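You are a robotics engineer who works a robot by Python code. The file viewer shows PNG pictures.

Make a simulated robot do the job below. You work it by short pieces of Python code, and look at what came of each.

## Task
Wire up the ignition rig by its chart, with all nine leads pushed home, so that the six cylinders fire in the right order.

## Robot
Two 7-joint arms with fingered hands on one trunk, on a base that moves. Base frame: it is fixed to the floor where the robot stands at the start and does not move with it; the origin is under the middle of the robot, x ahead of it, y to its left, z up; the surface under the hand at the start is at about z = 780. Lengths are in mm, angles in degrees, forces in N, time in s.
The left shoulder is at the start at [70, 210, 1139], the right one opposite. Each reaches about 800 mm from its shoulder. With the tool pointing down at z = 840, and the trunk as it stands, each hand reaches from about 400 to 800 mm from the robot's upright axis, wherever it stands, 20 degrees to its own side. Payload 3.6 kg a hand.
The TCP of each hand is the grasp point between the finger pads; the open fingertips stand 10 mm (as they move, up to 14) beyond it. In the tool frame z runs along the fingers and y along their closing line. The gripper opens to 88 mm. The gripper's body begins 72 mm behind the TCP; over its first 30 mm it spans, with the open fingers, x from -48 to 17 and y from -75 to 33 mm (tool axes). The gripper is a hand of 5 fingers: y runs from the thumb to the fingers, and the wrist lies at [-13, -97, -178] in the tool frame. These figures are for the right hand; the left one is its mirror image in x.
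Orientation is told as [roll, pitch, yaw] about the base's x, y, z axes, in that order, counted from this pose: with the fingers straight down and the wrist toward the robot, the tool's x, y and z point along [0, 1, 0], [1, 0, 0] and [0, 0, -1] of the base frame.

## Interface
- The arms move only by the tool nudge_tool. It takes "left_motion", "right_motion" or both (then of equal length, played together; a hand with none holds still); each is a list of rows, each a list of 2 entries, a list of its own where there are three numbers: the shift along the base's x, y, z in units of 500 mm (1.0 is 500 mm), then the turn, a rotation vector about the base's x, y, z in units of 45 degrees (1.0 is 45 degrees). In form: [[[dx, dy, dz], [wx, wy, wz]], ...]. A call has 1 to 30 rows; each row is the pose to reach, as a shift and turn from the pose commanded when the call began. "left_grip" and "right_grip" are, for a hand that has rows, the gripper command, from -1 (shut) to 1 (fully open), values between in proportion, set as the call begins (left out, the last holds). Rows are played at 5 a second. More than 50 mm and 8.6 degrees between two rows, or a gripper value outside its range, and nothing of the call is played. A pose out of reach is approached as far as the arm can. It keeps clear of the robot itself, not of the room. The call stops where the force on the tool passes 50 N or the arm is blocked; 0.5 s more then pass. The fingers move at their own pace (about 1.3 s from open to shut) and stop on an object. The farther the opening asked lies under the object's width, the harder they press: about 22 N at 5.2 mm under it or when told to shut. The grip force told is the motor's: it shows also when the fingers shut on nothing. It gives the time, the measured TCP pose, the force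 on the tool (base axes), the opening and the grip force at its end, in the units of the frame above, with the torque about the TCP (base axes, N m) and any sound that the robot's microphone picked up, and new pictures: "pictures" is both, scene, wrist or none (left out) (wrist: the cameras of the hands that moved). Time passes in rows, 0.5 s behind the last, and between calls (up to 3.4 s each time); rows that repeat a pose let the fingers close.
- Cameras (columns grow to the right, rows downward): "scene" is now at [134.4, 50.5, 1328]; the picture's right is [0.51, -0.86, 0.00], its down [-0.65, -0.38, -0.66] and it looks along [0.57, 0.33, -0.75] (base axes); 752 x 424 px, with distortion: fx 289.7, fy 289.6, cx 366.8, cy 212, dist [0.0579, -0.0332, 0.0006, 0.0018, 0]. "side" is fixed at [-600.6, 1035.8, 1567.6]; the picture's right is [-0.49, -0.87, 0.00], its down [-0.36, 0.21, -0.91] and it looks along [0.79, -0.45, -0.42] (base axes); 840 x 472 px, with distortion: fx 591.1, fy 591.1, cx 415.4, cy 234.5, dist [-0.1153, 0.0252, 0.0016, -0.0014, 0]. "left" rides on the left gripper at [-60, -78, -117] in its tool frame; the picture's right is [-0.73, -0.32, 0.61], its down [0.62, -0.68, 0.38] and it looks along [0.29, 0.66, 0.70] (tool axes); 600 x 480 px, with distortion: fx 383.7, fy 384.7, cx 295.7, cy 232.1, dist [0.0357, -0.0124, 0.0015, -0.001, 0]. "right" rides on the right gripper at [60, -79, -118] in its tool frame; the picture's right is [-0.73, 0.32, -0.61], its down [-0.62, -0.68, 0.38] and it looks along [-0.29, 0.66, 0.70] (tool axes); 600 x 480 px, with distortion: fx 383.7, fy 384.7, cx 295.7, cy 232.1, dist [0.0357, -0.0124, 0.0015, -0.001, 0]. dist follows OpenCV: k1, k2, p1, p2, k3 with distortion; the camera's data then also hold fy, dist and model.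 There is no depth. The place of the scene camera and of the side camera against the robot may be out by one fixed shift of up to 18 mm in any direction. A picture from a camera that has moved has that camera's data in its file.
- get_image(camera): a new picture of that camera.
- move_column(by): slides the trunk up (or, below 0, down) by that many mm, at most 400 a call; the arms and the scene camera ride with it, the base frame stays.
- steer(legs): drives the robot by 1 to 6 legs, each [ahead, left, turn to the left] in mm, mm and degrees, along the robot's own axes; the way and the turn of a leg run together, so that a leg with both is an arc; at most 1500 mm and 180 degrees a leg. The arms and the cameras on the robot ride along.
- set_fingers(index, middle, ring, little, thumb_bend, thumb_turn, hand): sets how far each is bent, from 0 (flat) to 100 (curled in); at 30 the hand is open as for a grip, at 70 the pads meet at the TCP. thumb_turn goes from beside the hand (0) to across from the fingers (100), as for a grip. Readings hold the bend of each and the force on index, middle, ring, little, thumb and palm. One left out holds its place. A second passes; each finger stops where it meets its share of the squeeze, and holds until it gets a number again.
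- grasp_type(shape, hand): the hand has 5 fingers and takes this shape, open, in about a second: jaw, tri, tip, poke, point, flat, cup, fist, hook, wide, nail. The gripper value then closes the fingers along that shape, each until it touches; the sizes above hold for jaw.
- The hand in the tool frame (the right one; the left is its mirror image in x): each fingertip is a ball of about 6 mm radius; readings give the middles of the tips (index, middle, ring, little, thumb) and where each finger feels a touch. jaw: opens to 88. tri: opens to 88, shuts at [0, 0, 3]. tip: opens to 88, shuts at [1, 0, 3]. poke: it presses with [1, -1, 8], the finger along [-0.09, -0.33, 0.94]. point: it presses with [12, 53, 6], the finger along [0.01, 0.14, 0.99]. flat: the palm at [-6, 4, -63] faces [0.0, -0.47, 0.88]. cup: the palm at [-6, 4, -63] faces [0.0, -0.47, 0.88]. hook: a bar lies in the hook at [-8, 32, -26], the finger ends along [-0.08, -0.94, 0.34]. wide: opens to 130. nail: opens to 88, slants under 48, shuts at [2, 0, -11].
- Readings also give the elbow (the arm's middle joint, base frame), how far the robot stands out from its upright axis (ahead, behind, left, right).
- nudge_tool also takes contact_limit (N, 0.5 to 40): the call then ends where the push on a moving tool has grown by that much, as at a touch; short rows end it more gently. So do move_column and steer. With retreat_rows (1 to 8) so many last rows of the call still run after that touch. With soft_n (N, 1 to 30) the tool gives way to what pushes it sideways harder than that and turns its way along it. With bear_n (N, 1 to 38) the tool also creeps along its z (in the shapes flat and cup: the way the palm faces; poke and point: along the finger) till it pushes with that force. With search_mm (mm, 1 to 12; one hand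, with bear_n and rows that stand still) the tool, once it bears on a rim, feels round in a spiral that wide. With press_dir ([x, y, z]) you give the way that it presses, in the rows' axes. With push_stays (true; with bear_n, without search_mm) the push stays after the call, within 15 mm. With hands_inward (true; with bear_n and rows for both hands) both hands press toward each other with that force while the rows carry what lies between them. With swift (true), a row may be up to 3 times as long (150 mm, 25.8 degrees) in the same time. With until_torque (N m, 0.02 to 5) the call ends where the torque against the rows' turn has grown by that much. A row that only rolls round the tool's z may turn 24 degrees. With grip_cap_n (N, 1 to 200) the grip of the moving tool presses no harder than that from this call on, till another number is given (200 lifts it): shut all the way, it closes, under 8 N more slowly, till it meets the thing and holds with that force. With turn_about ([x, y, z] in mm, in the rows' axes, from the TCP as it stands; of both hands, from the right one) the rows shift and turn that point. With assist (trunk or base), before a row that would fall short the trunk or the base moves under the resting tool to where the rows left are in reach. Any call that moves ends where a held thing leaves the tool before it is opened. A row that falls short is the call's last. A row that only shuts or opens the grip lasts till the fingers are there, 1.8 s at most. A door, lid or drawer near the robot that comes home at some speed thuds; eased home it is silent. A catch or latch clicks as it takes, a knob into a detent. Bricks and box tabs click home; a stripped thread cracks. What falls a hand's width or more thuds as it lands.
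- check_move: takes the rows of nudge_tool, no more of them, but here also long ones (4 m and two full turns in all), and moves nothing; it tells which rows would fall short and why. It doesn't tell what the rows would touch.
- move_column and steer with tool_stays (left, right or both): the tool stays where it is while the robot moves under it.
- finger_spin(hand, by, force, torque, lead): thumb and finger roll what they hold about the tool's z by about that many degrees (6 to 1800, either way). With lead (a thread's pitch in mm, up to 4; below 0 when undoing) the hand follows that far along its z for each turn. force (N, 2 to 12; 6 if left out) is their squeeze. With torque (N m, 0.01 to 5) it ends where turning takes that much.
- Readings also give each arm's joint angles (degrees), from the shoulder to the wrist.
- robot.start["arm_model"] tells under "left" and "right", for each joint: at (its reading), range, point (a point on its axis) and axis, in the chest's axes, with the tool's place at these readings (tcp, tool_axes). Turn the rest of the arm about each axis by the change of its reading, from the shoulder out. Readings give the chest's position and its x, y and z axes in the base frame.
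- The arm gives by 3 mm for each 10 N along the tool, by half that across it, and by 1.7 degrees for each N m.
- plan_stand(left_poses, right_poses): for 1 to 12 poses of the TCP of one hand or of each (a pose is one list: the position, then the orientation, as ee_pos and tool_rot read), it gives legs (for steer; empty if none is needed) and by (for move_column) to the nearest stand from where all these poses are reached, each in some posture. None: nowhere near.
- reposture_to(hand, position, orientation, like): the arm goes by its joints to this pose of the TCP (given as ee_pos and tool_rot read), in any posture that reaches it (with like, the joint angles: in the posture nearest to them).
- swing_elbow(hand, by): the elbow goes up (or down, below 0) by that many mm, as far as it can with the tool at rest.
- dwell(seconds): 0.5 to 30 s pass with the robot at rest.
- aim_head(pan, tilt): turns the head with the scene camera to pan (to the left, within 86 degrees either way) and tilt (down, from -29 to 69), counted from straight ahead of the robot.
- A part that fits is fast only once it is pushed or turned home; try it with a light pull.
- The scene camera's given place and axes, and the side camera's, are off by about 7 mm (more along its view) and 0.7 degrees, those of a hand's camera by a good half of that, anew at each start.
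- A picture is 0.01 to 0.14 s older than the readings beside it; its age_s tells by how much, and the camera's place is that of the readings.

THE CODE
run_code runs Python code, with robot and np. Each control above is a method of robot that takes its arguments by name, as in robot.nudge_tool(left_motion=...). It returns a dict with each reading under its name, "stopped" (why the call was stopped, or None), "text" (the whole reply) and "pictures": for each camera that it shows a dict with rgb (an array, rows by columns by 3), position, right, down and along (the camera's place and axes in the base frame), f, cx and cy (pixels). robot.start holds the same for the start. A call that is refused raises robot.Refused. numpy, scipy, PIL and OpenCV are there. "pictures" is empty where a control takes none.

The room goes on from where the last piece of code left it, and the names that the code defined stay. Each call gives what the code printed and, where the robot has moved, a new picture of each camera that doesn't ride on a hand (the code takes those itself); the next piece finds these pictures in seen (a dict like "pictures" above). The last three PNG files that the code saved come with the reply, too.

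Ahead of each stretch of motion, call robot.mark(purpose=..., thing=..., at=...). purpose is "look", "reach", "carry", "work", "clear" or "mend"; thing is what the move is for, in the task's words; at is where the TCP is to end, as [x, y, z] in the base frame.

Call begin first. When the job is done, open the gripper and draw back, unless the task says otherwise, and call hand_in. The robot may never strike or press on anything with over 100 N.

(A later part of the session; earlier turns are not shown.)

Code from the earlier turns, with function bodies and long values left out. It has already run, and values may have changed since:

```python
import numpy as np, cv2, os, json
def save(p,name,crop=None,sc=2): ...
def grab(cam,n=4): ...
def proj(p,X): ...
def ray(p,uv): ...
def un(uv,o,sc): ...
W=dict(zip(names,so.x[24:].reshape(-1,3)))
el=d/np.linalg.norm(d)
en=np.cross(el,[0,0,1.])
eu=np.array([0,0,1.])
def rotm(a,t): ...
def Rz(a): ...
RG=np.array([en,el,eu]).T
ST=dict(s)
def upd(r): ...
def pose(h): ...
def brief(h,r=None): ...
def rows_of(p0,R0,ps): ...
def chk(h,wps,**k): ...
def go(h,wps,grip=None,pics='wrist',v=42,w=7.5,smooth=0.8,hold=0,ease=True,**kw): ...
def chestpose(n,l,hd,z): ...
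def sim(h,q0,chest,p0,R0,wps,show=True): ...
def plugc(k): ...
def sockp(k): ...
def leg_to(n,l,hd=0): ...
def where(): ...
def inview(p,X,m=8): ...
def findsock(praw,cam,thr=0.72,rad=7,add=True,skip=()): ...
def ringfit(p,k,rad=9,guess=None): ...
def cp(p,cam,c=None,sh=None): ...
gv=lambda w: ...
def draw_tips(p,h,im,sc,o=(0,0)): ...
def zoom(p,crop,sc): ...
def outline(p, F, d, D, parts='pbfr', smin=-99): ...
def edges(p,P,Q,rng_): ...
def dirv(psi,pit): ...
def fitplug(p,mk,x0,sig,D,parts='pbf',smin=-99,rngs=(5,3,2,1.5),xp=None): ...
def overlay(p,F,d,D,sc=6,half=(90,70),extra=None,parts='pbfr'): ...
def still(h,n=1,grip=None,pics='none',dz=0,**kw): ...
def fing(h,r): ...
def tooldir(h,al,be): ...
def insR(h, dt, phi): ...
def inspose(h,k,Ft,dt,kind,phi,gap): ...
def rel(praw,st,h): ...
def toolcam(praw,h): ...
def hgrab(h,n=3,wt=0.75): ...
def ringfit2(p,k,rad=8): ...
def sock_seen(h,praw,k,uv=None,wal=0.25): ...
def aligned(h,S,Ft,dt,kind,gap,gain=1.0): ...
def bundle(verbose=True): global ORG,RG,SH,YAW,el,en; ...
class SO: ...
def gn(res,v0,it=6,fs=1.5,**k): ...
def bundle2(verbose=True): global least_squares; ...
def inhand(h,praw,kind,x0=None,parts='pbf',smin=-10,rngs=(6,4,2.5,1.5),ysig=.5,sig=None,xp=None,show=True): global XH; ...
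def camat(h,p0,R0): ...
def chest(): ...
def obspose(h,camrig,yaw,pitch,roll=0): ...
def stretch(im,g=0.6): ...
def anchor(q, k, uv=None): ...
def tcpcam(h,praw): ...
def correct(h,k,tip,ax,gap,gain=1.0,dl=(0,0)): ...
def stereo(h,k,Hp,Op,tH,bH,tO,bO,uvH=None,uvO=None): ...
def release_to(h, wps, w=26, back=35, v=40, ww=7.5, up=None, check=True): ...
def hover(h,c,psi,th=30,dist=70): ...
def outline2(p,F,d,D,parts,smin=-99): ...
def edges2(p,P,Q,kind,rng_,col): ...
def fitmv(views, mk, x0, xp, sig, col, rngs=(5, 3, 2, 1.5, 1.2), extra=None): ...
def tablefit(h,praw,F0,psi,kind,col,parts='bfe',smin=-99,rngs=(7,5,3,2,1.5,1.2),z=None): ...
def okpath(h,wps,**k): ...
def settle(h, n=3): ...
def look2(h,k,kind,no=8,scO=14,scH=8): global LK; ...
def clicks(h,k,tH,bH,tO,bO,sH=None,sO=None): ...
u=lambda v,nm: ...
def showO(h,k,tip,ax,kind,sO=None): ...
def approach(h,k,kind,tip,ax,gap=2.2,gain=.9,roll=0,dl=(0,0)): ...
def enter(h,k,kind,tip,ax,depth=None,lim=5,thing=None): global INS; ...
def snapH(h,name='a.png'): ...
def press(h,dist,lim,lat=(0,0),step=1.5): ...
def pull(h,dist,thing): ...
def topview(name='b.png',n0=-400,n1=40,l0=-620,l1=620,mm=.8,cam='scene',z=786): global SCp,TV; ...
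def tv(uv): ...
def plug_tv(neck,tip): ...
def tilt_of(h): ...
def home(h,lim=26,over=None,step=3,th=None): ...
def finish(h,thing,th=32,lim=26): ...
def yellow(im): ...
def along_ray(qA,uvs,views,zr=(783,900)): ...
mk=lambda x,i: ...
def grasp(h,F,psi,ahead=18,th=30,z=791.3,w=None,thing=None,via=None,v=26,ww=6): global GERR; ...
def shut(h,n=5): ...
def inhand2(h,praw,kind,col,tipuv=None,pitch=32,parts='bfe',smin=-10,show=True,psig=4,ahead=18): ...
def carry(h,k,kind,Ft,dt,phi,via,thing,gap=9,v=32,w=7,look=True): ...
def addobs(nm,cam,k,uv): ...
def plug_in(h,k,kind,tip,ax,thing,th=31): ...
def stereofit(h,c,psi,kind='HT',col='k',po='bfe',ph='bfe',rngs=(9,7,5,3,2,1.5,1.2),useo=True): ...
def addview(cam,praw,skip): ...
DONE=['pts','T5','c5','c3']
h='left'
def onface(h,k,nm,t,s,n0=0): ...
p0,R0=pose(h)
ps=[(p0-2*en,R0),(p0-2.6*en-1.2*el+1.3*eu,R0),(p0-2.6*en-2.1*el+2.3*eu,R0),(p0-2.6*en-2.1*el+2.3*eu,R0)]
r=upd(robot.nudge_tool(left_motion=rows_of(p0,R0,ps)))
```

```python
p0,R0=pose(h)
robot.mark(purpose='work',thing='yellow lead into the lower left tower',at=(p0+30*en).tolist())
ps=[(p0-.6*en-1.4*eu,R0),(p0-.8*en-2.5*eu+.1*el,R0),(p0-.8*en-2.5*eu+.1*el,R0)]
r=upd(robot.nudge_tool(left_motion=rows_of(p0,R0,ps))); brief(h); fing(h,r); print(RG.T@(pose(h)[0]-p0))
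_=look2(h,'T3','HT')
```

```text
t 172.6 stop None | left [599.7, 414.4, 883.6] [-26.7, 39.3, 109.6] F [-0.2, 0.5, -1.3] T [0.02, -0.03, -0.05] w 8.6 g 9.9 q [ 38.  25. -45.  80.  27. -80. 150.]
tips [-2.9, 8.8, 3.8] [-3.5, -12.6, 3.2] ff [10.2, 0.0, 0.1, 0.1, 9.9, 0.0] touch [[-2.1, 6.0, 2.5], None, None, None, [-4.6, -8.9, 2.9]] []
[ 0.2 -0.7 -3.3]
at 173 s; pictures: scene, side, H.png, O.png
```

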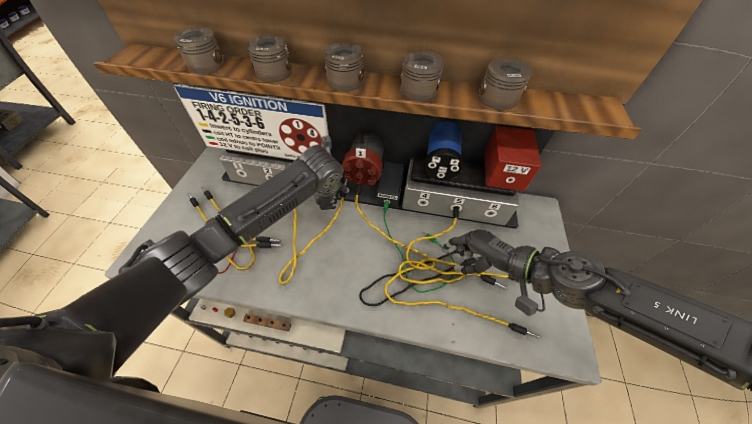

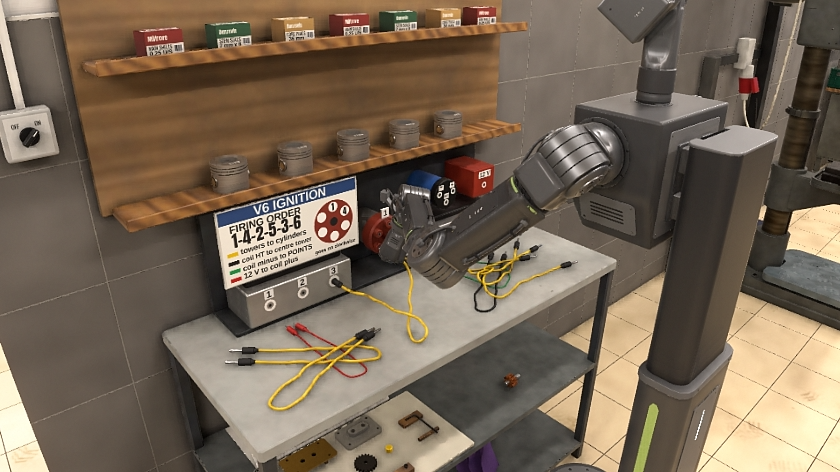

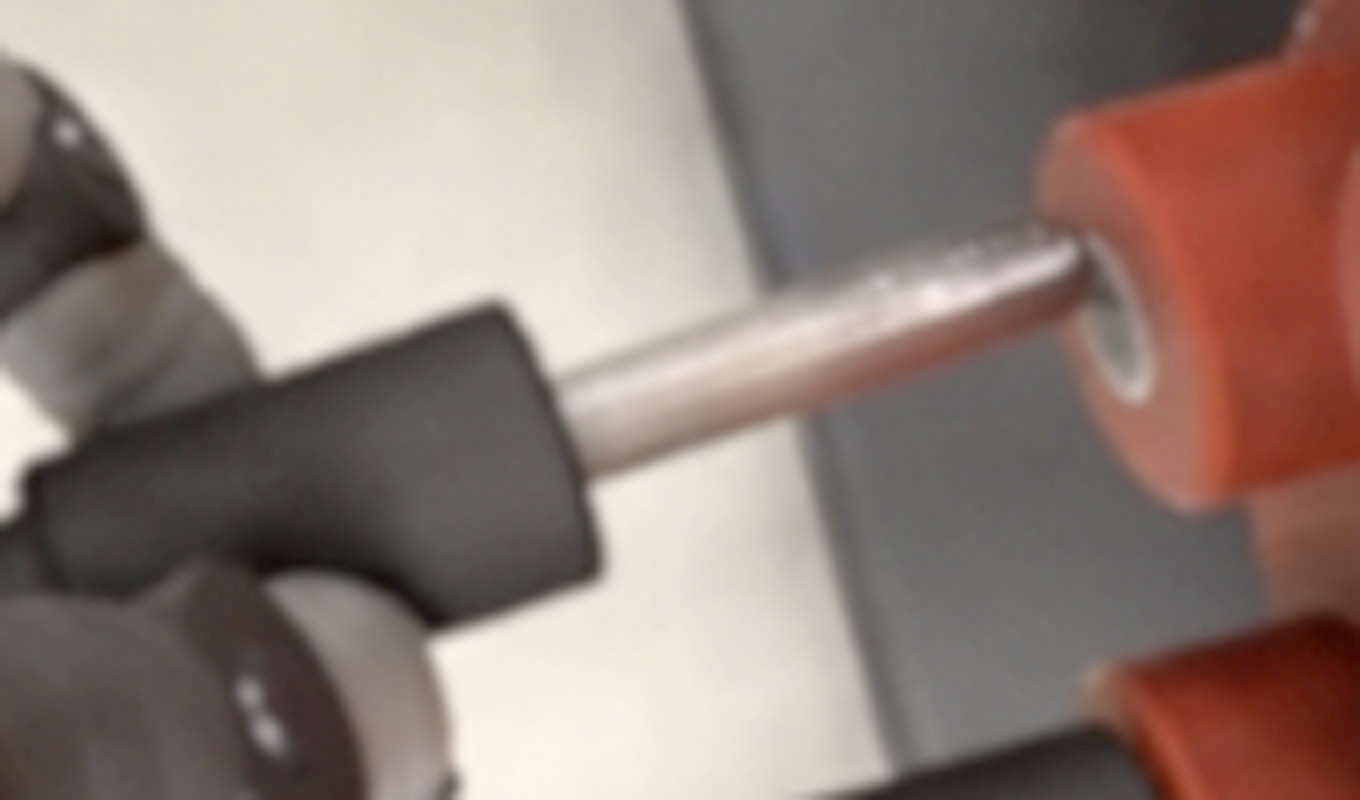

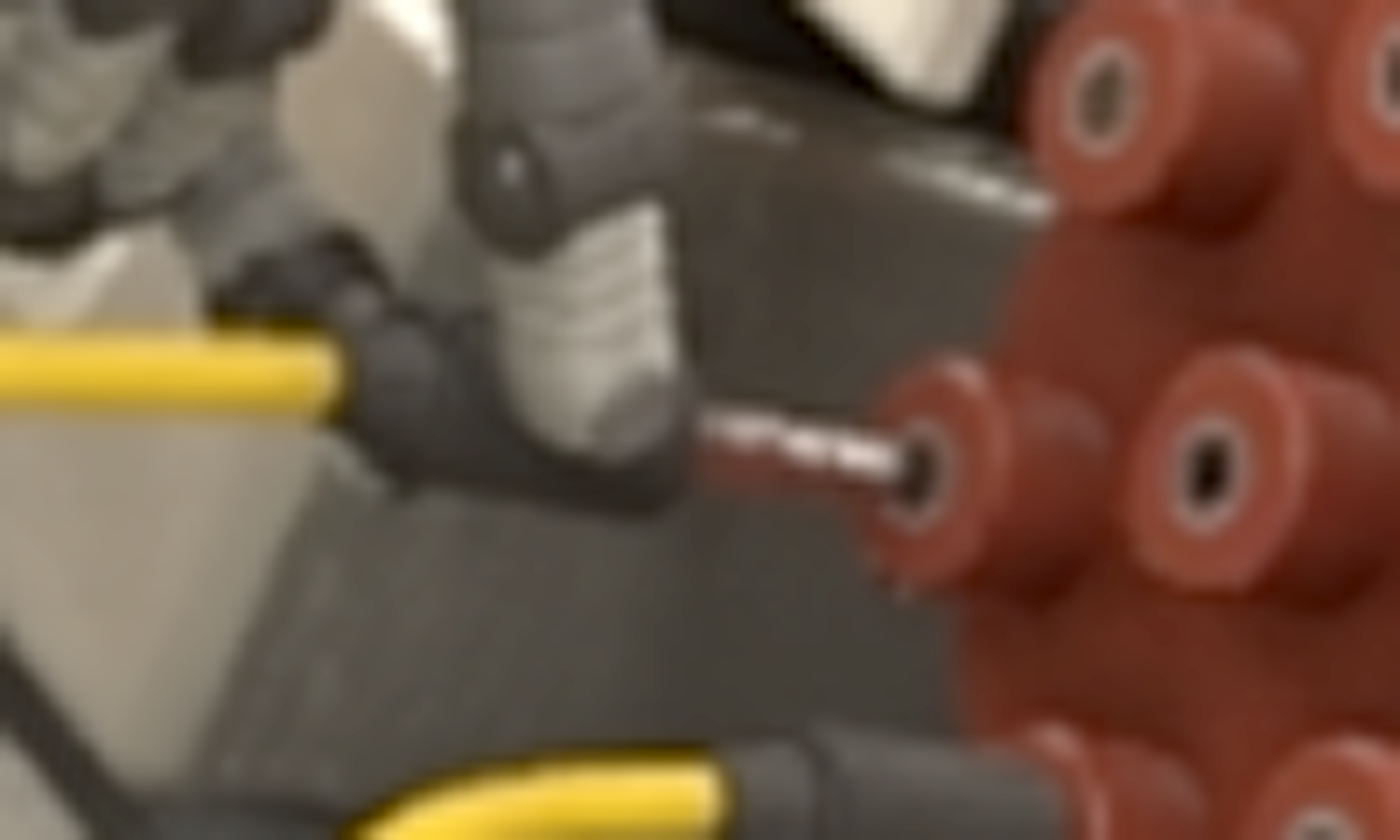

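```python
tip,ax=clicks(h,'T3',(1092,264),(578,432),(905,476),(345,375),sH=(1113,317),sO=(915,475))
A=LK['H'][0]['rgb'].astype(float)
_=look2(h,'T3','HT'); B=LK['H'][0]['rgb'].astype(float); print(np.abs(cv2.blur(A-B,(3,3))).max())
save(LK['H'][0]['rgb'],'a.png',sc=2)
```

```text
anchor shifts [-0.7  1.  -0.4] [-0.8  0.4 -0.8] | tip-socket [ 0.2  2.7 -1.4] axis l,z [3.1 0.9] obs px resid [-0.7 -0.1]
tool tip [-44.3  -5.9  25.9] pitch 29.1 yaw -4.4
12.222222222222221
at 173 s; pictures: H.png, O.png, a.png
```

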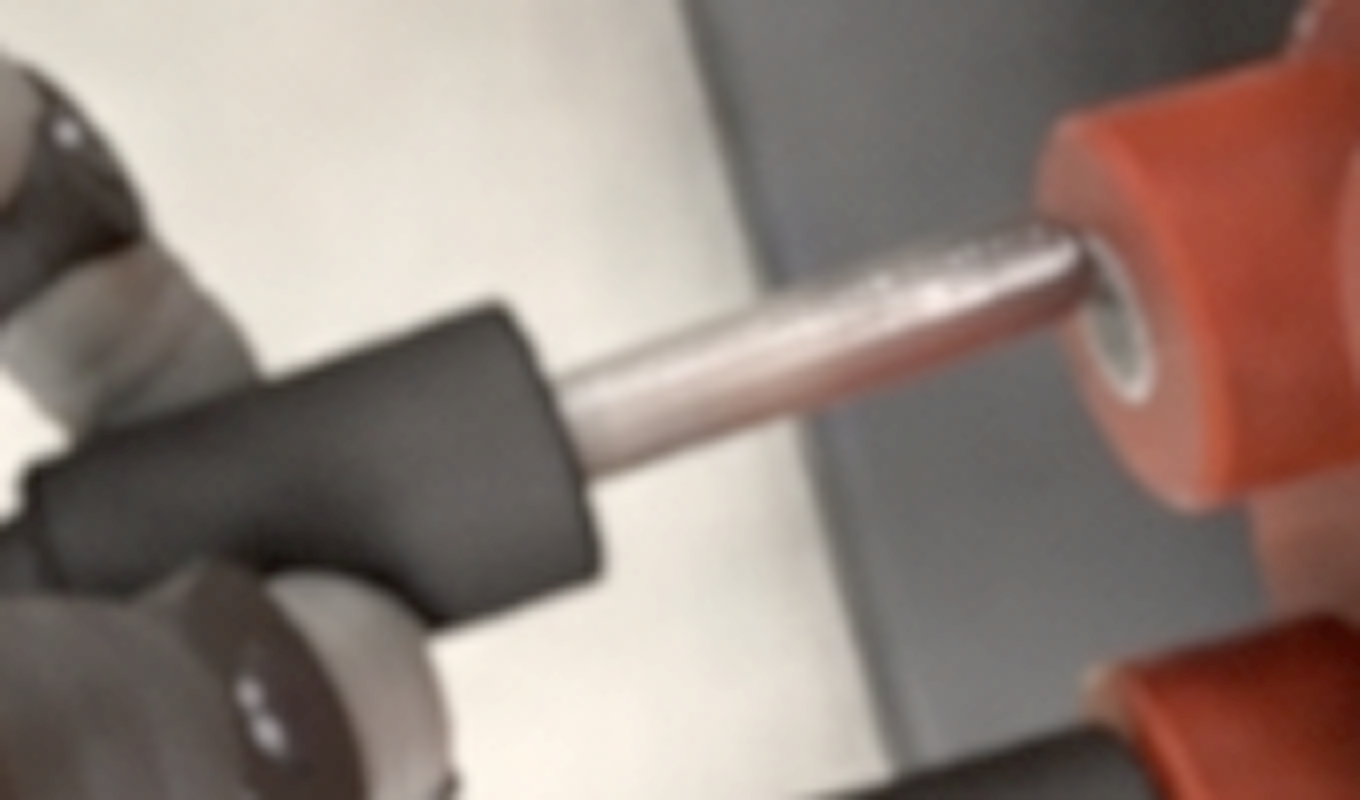

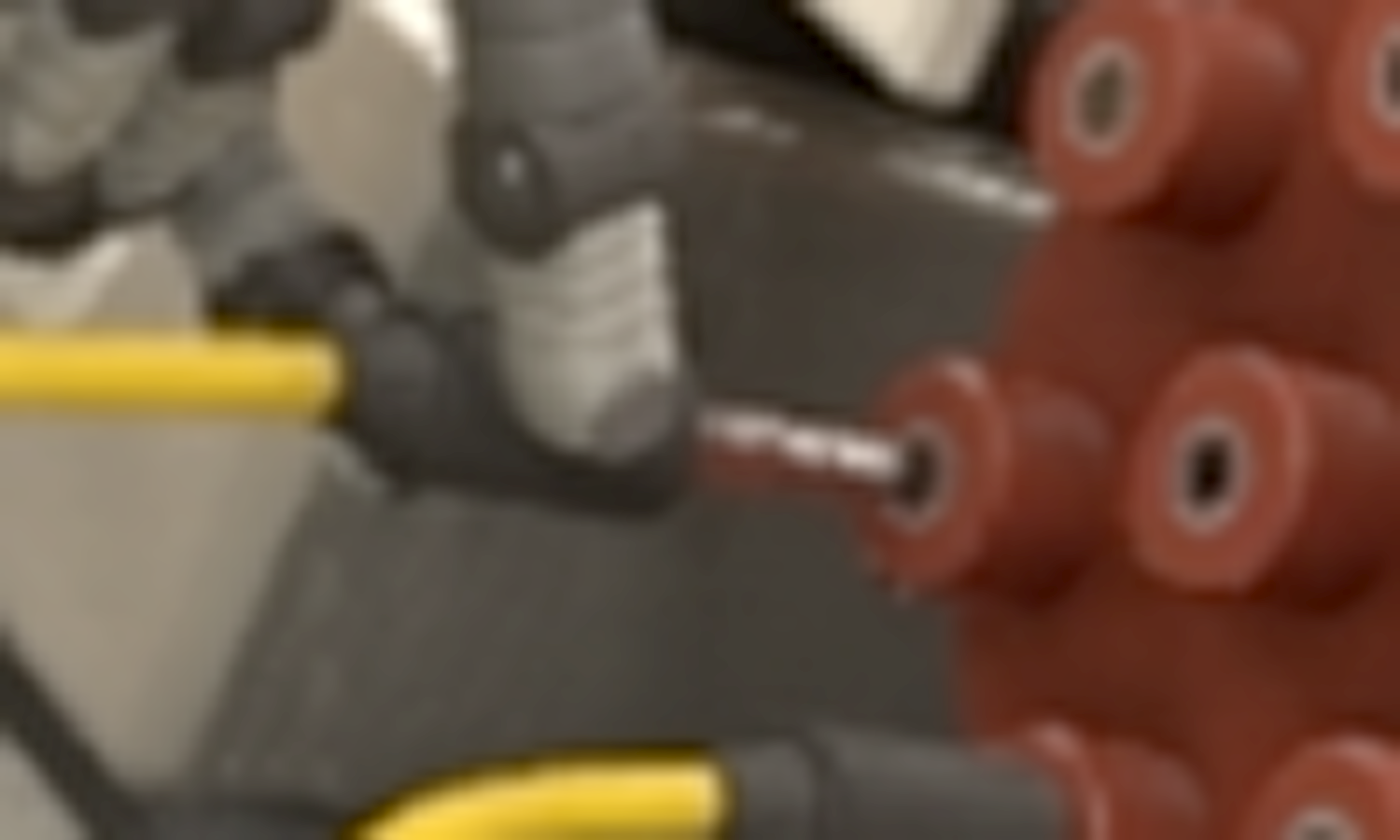

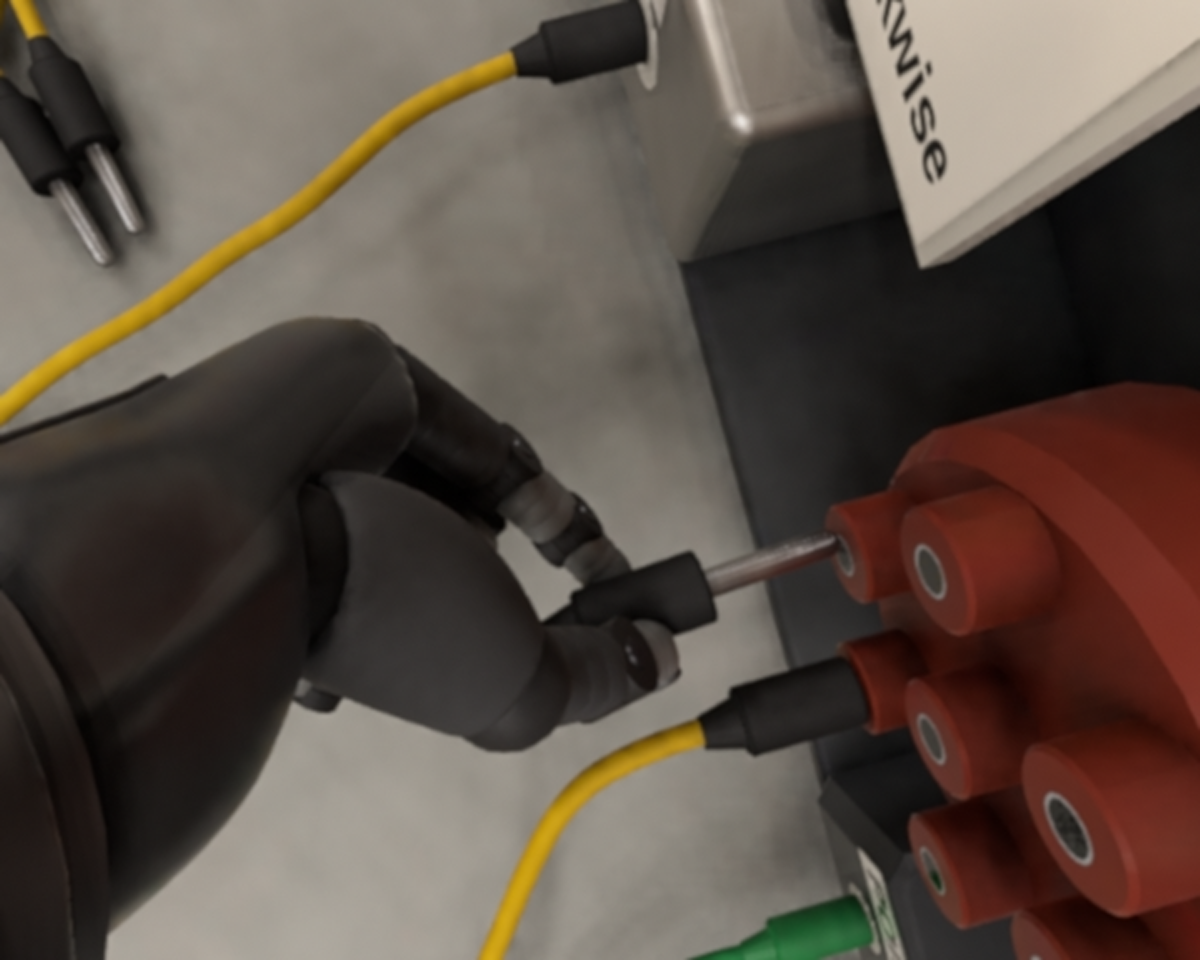

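```python
tip=W['T3']-0.3*en+2.5*el-1.0*eu
r=plug_in(h,'T3','HT',tip,ax,'yellow lead into the lower left tower')
```

```text
t 175.9 stop None | left [613.3, 417.4, 887.0] [-26.6, 39.5, 109.6] F [-4.6, -1.7, -0.3] T [-0.01, -0.02, -0.02] w 7.5 g 22.1 q [ 40.  23. -45.  76.  28. -78. 148.]
tips [-1.7, 9.8, 2.7] [-0.5, -12.3, 1.8] ff [20.4, 0.1, 0.0, 0.1, 20.6, 0.0] touch [[0.4, 7.2, 2.7], None, None, None, [-0.9, -7.5, 3.3]] []
depth 13.6 to home [16.3 -0.4 -1.7] F rig [-4.8 -0.7 -0.3]
t 179.2 stop None | left [634.7, 424.9, 889.7] [-25.8, 39.3, 110.5] F [-28.8, -3.6, 6.4] T [-0.16, 0.22, 0.13] w 7.1 g 21.7 q [ 45.  19. -45.  65.  28. -76. 144.]
tips [-1.7, 9.8, 2.7] [13.2, -9.4, -0.7] ff [21.2, 0.0, 0.1, 0.1, 22.7, 0.1] touch [[0.4, 7.6, 4.1], None, None, None, [12.4, -6.6, -1.5]] []
to home [-6.2 -3.4 -4.4] F rig [-28.9   2.2   6.4] tilt 31 HEARD None
at 179 s; pictures: scene, side, a.png
```

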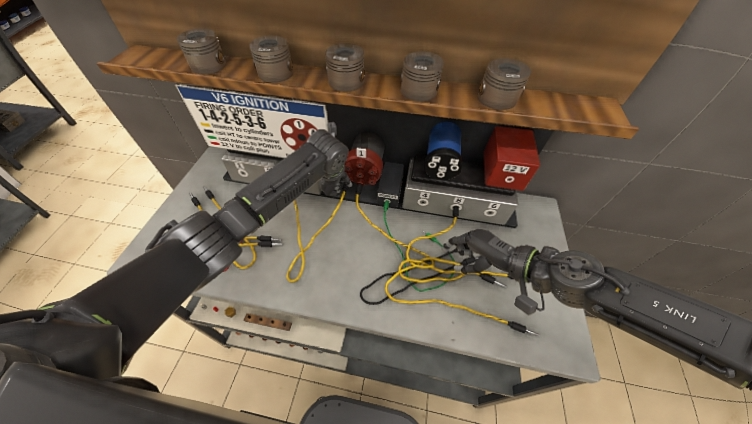

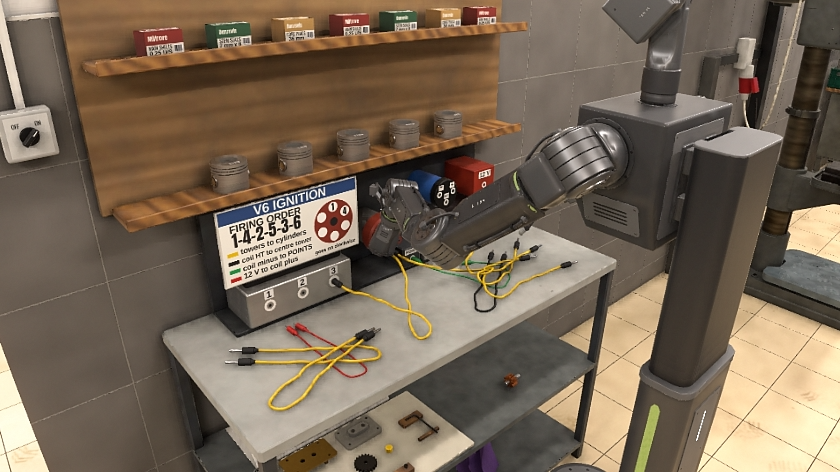

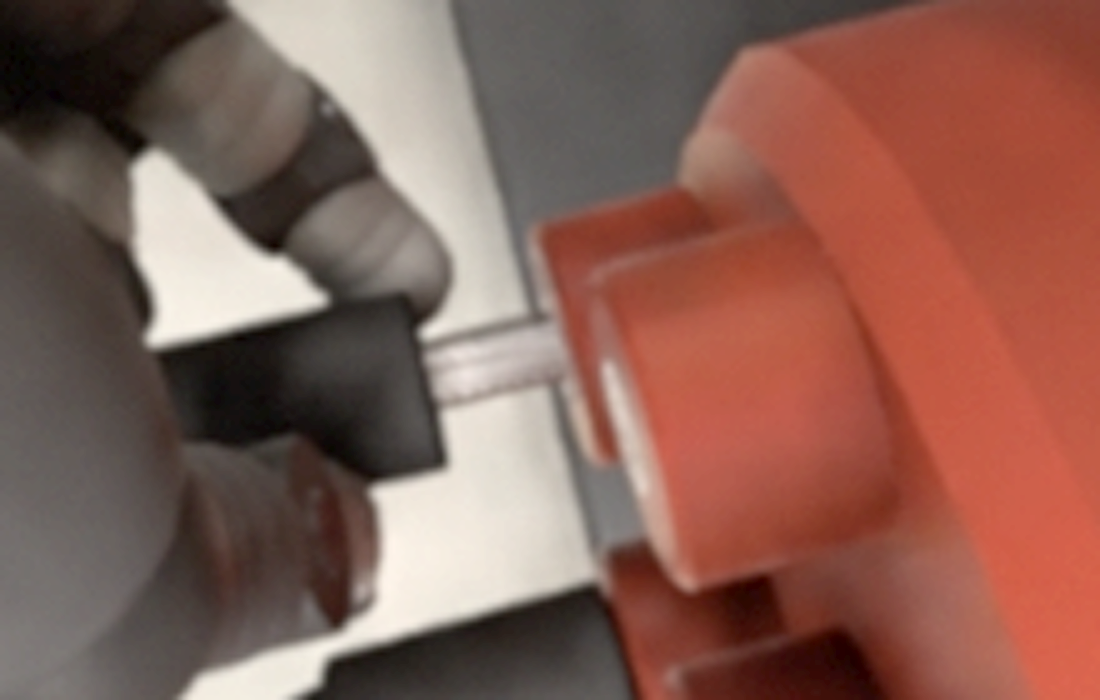

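```python
p0,R0=pose(h)
robot.mark(purpose='mend',thing='new grip on the yellow lead at the lower left tower',at=(INS['home']-14*en).tolist())
ps=[(p0-5*en,R0),(p0-11*en,R0)]
r=upd(robot.nudge_tool(left_motion=rows_of(p0,R0,ps))); brief(h); fing(h,r); print('to home',RG.T@(INS['home']-pose(h)[0]))
p0,R0=pose(h)
ps=[(p0-4*en,R0),(p0-10*en,R0),(p0-16*en,R0),(p0-19*en,R0)]
r=upd(robot.nudge_tool(left_motion=rows_of(p0,R0,ps),left_grip=gv(24))); brief(h); fing(h,r); print('to home',RG.T@(INS['home']-pose(h)[0]))
_=look2(h,'T3','HT')
```

```text
t 180.0 stop None | left [634.0, 424.9, 887.1] [-26.3, 39.3, 110.1] F [-12.4, 0.9, 7.6] T [-0.04, 0.15, 0.09] w 7.1 g 21.6 q [ 44.  20. -44.  68.  28. -76. 145.]
tips [-0.4, 7.5, 3.4] [12.8, -9.8, -0.4] ff [22.4, 0.0, 0.1, 0.0, 23.1, 0.1] touch [[0.2, 5.4, 3.5], None, None, None, [12.0, -7.1, -0.4]] []
to home [-5.5 -3.6 -1.8]
t 181.4 stop None | left [619.6, 418.7, 885.6] [-26.7, 39.3, 109.7] F [-0.9, -0.6, 0.6] T [-0.01, 0.0, -0.01] w 23.4 g 0.0 q [ 41.  22. -44.  74.  27. -78. 147.]
tips [0.3, 17.3, 5.2] [1.3, -17.4, 1.6] ff [0.1, 0.0, 0.0, 0.0, 0.0, 0.0] touch None []
to home [ 9.9 -0.4 -0.3]
at 181 s; pictures: scene, side, H.png, O.png
```

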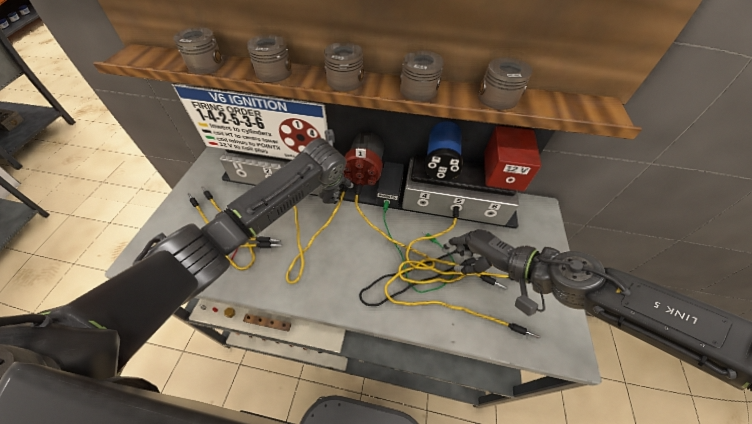

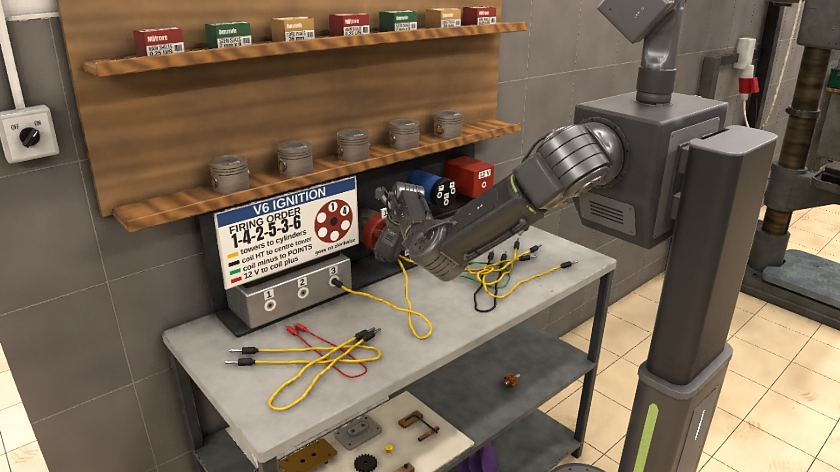

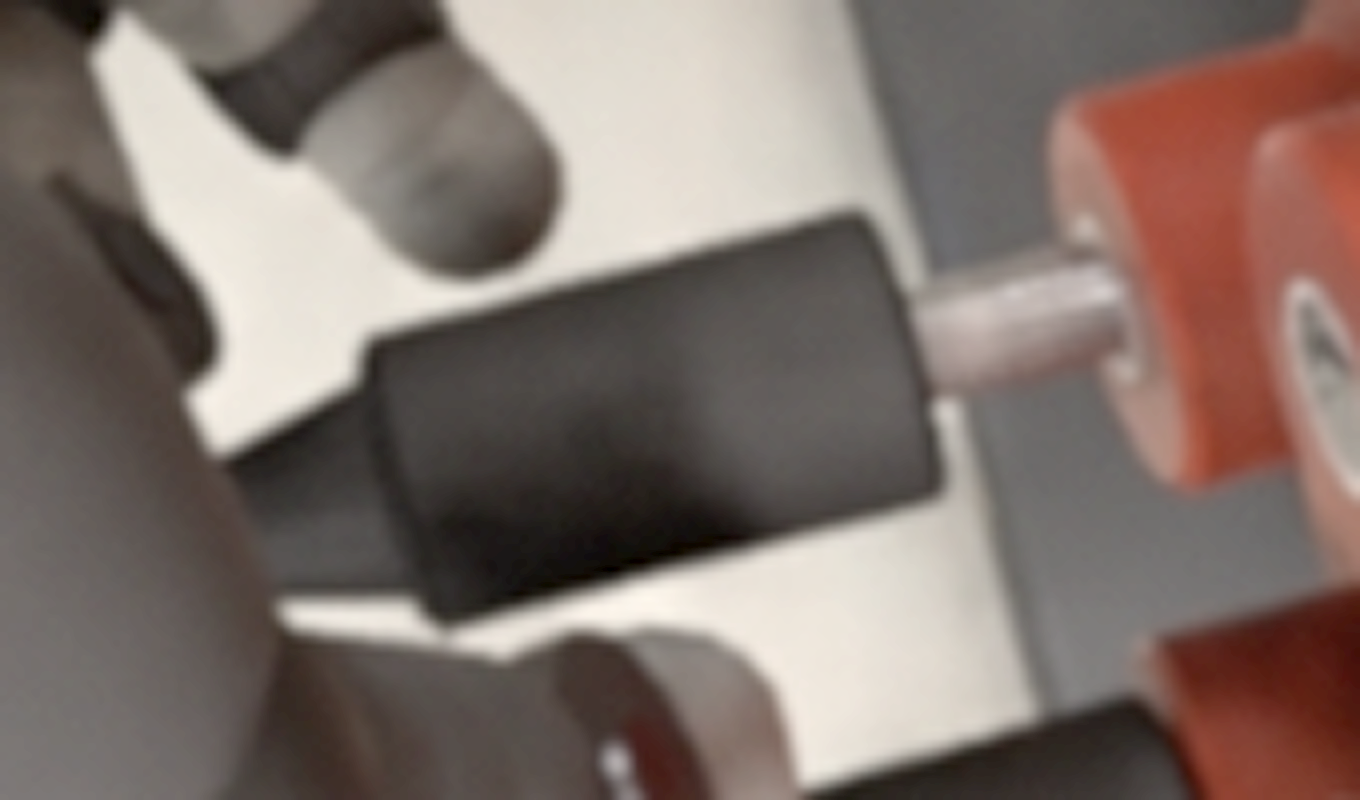

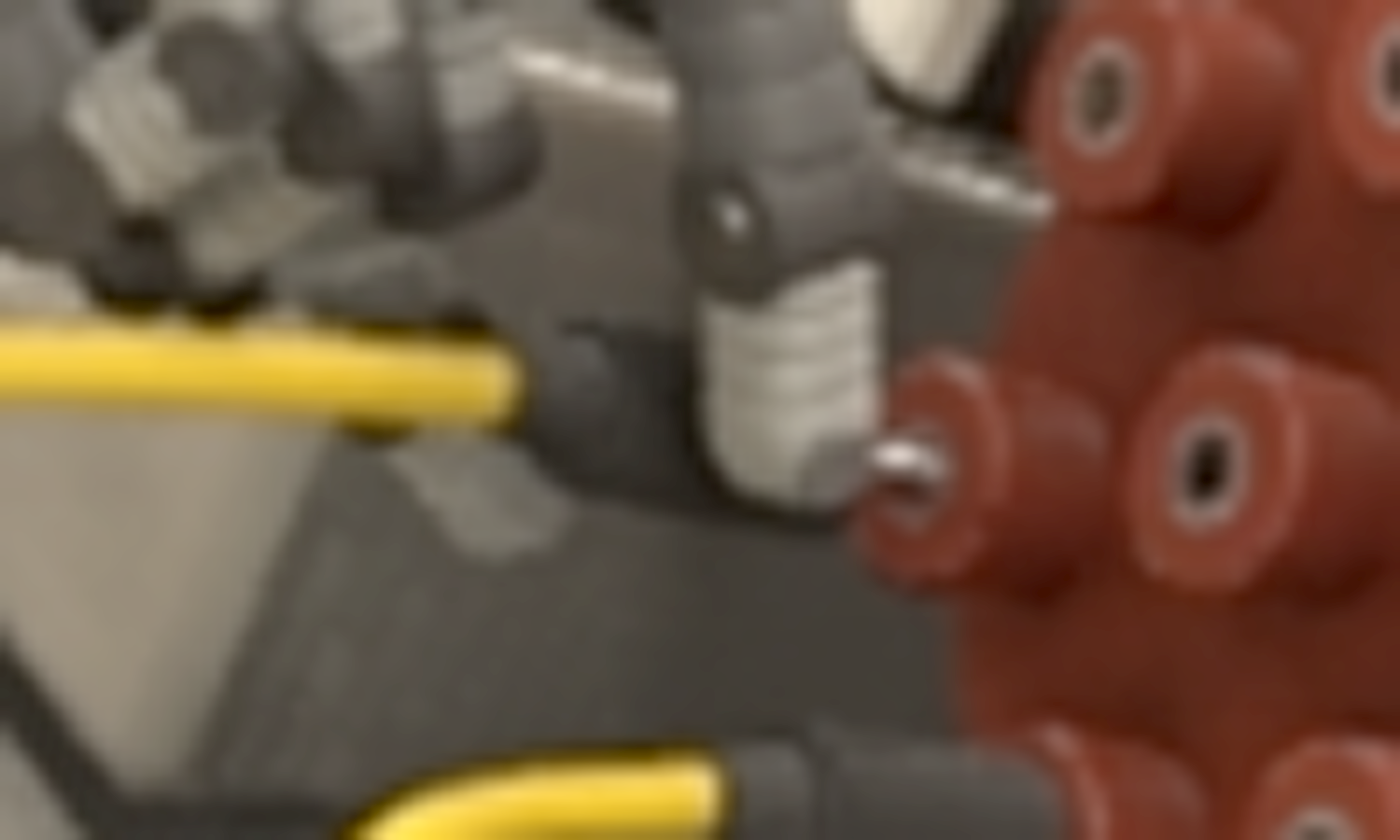

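```python
u=lambda v,nm:un(v,LK[nm][1],LK[nm][2])
qH,shH=anchor(tcpcam(h,LK['H'][0]),'T3',u((1108,300),'H')); qO,shO=anchor(tcpcam('right',LK['O'][0]),'T3',u((915,475),'O'))
print(RG.T@shH,RG.T@shO)
p0,R0=pose(h); S=W['T3']-shH
for s in (0,11,31,38.5,51):
    P=W['T3']-s*en; print(s,(proj(qH,P)[0]-LK['H'][1])*8,(proj(qO,P)[0]-LK['O'][1])*14,'tool',R0.T@(P-shH-p0))
print('n in tool',R0.T@en)
# index and thumb tips in the O camera
for t in ([0.3,17.3,5.2],[1.3,-17.4,1.6]):
    P=p0+R0@np.array(t)+shH; print((proj(qH,P)[0]-LK['H'][1])*8,(proj(qO,P)[0]-LK['O'][1])*14)
```

```text
[-0.7  0.1 -0.2] [-1.   0.5 -1.2]
0 [1104.5  296.5] [908.5 468.5] tool [-25.9  -4.8  16.8]
11 [902.7 350.9] [816.1 447.4] tool [-16.6  -3.6  11. ]
31 [532.8 451.2] [640.4 407.3] tool [ 0.3 -1.4  0.5]
38.5 [393.  489.3] [571.9 391.6] tool [ 6.6 -0.6 -3.4]
51 [158.3 553.6] [454.1 364.7] tool [ 17.2   0.8 -10. ]
n in tool [-0.8 -0.1  0.5]
[473.4 204.7] [511.6 491. ]
[640.4 736. ] [771.6 392.9]
at 181 s; pictures: none, as the robot has not moved
```

```python
r=still(h,4,grip=-1); fing(h,r); print('F rig',RG.T@ST[h+'_wrist_force'],'to home',RG.T@(INS['home']-pose(h)[0]))
snapH(h)
```

```text
t 183.2 stop None | left [618.9, 418.0, 884.1] [-26.6, 39.3, 109.7] F [-0.3, -2.0, -0.8] T [0.02, -0.01, -0.02] w 8.3 g 22.0 q [ 41.  22. -44.  74.  27. -78. 147.]
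tips [-0.7, 8.1, 3.0] [0.3, -11.2, 1.9] ff [19.8, 0.0, 0.0, 0.1, 20.7, 0.0] touch [[-0.6, 6.7, 2.0], None, None, None, [0.6, -8.4, 1.1]] []
F rig [-0.7 -1.9 -0.8] to home [10.7  0.2  1.2]
at 183 s; pictures: scene, side, a.png
```

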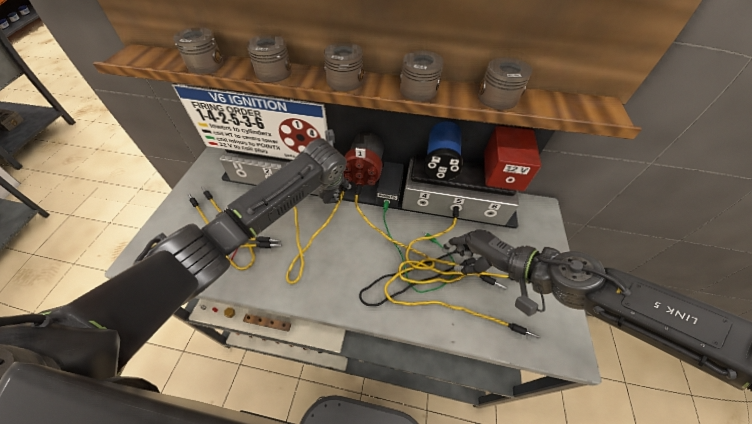

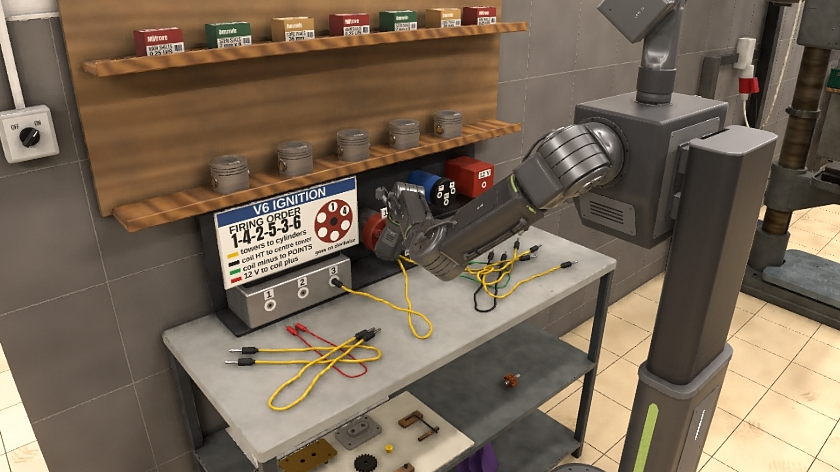

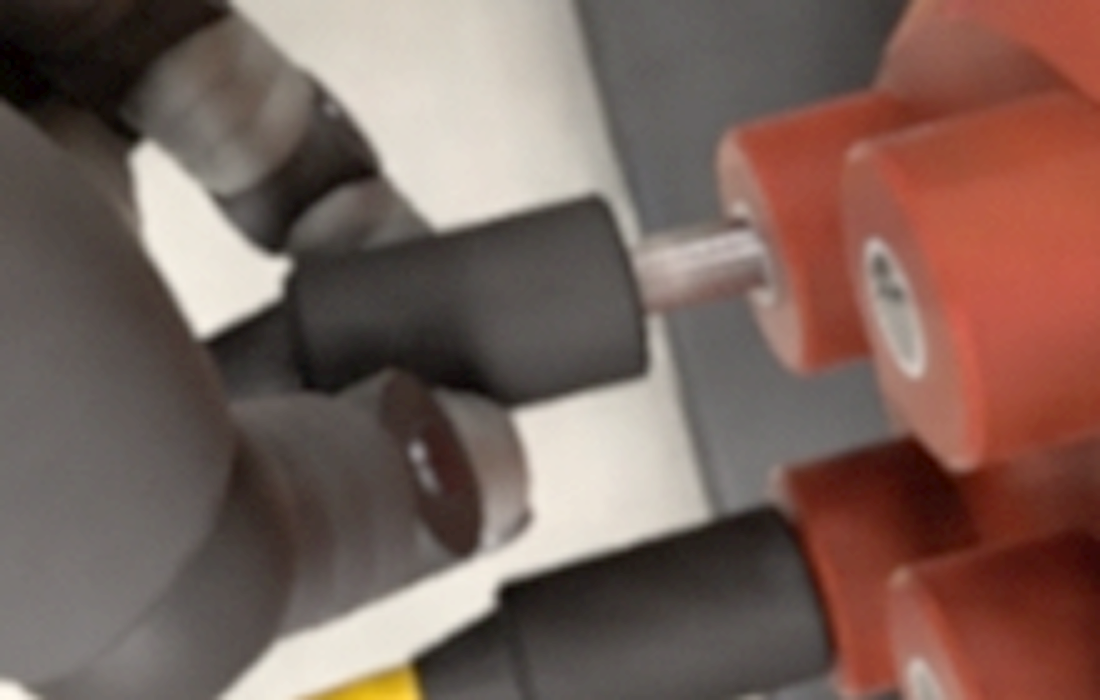

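```python
INS['home']=pose(h)[0]+11*en
robot.mark(purpose='work',thing='yellow lead into the lower left tower',at=INS['home'].tolist())
def push(h,dist,lim,lat=(0,0),step=2,ramp=14):
    p0,R0=pose(h); o=lat[0]*el+lat[1]*eu
    ps=[(p0+t*en+o*min(1,t/ramp),R0) for t in np.arange(step,dist+.1,step)]
    r=upd(robot.nudge_tool(**{h+'_motion':rows_of(p0,R0,ps)},contact_limit=lim)); brief(h); fing(h,r)
    print('to home',RG.T@(INS['home']-pose(h)[0]),'F rig',RG.T@ST[h+'_wrist_force'],'HEARD',r.get('heard')); return r
def check(h,r,thing):
    if r.get('heard') and 'snap' in r['heard']:
        Fn=-(RG.T@ST[h+'_wrist_force'])[0]; r=pull(h,0.5*max(Fn,0)+(2.5 if INS['kind']=='HT' else 1.5),thing)
    snapH(h); return r
r=push(h,24,26,lat=(-1.8,-1.4))
r=check(h,r,'yellow lead at the lower left tower')
```

```text
t 186.1 stop None | left [638.3, 419.9, 881.3] [-26.1, 39.3, 110.1] F [-14.0, -6.1, 0.1] T [-0.04, 0.1, 0.09] w 8.5 g 21.7 q [ 45.  19. -46.  65.  28. -75. 145.]
tips [-0.3, 8.3, 2.3] [6.0, -7.6, -0.5] ff [17.2, 0.1, 0.1, 0.0, 17.9, 0.0] touch [[-0.7, 4.7, 1.5], None, None, None, [5.2, -6.3, -1.3]] [('heard', 'snap')]
to home [-8.4  2.   2.8] F rig [-14.9  -3.2   0.1] HEARD snap
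t 187.4 stop None | left [635.1, 419.4, 881.7] [-26.6, 39.4, 109.7] F [3.9, -1.3, 0.4] T [-0.01, 0.0, 0.02] w 8.6 g 22.3 q [ 43.  20. -46.  69.  28. -76. 146.]
tips [-0.4, 6.9, 2.7] [2.3, -8.9, 0.7] ff [17.7, 0.0, 0.0, 0.0, 18.1, 0.1] touch [[-2.2, 4.7, 0.7], None, None, None, [1.4, -6.0, -0.1]] []
moved [-3.2  0.2  0.4] F rig [ 3.6 -2.1  0.4]
at 187 s; pictures: scene, side, a.png
```

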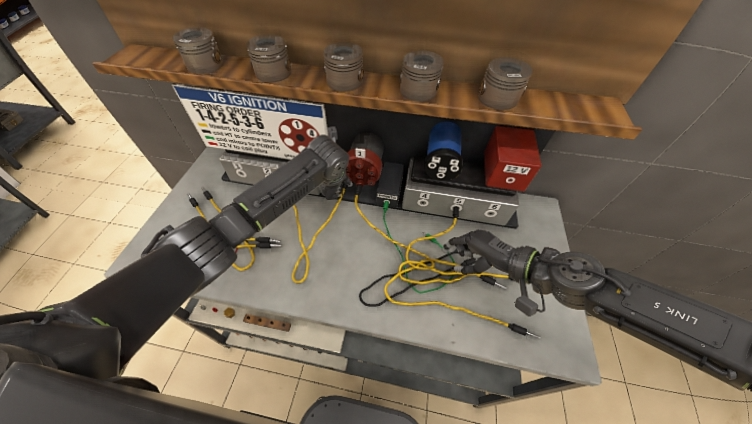

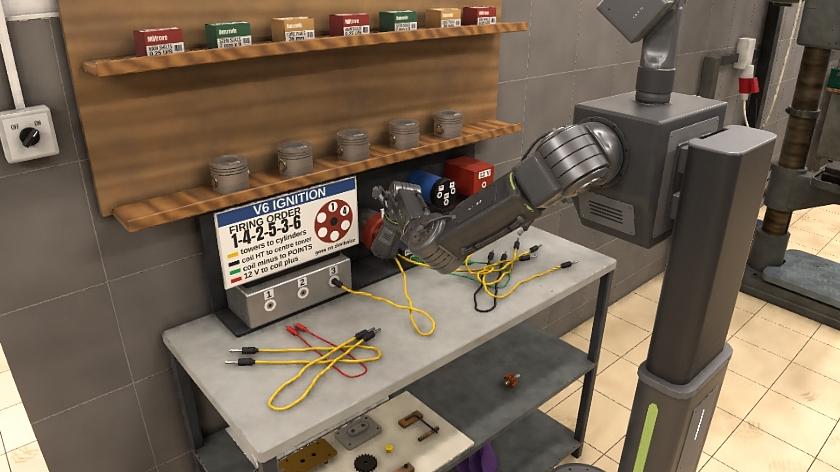

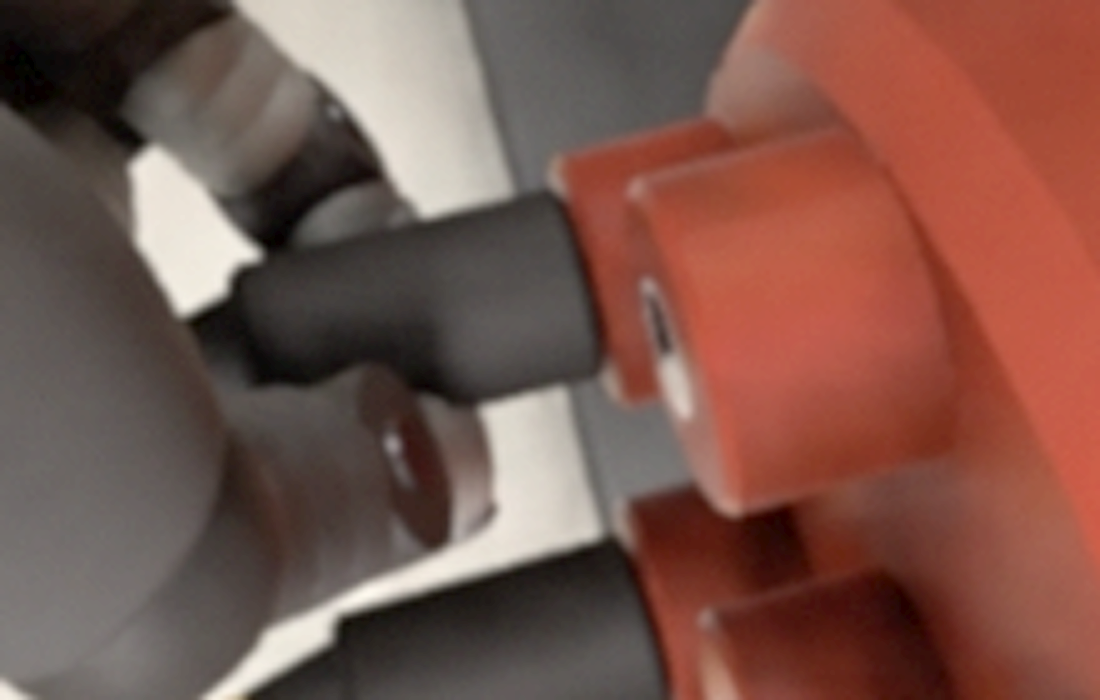

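```python
DONE.append('T3')
def home(h,lim=26,over=None,step=3,th=None,ff=2.2):
    over=over or (15 if INS['kind']=='HT' else 10)
    p0,R0=pose(h); e=INS['home']-p0; n=e@en; lat=e-n*en; m=np.array([0,0,2.6]); dth=0 if th is None else max(0,th-tilt_of(h))
    zp=R0[:,2]-(R0[:,2]@en)*en; zp/=np.linalg.norm(zp); t0=max(0,n-12)
    ts=list(np.arange(step,max(n+3,0),step)); t=ts[-1] if ts else 0; ts+=list(np.arange(t+2,n+over+1,2)); ps=[]
    for t in ts:
        R=R0@rotm(np.array([0,1.,0]),np.radians(dth*min(1,t/12))*(1 if h=='right' else -1)); ps.append((p0+R0@m-R@m+t*en+lat*min(1,t/5)+ff*zp*np.clip((t-t0)/12,0,1),R))
    r=upd(robot.nudge_tool(**{h+'_motion':rows_of(p0,R0,ps)},contact_limit=lim)); brief(h); fing(h,r)
    print('to home',RG.T@(INS['home']-pose(h)[0]),'F rig',RG.T@ST[h+'_wrist_force'],'tilt %.0f'%tilt_of(h),'HEARD',r.get('heard')); return r
topview('b.png',-360,40,60,560,.4)
S=grab('side',4); save(zoom(S,(200,270,460,430),5),'a.png')
```

```text
at 187 s; pictures: b.png
```

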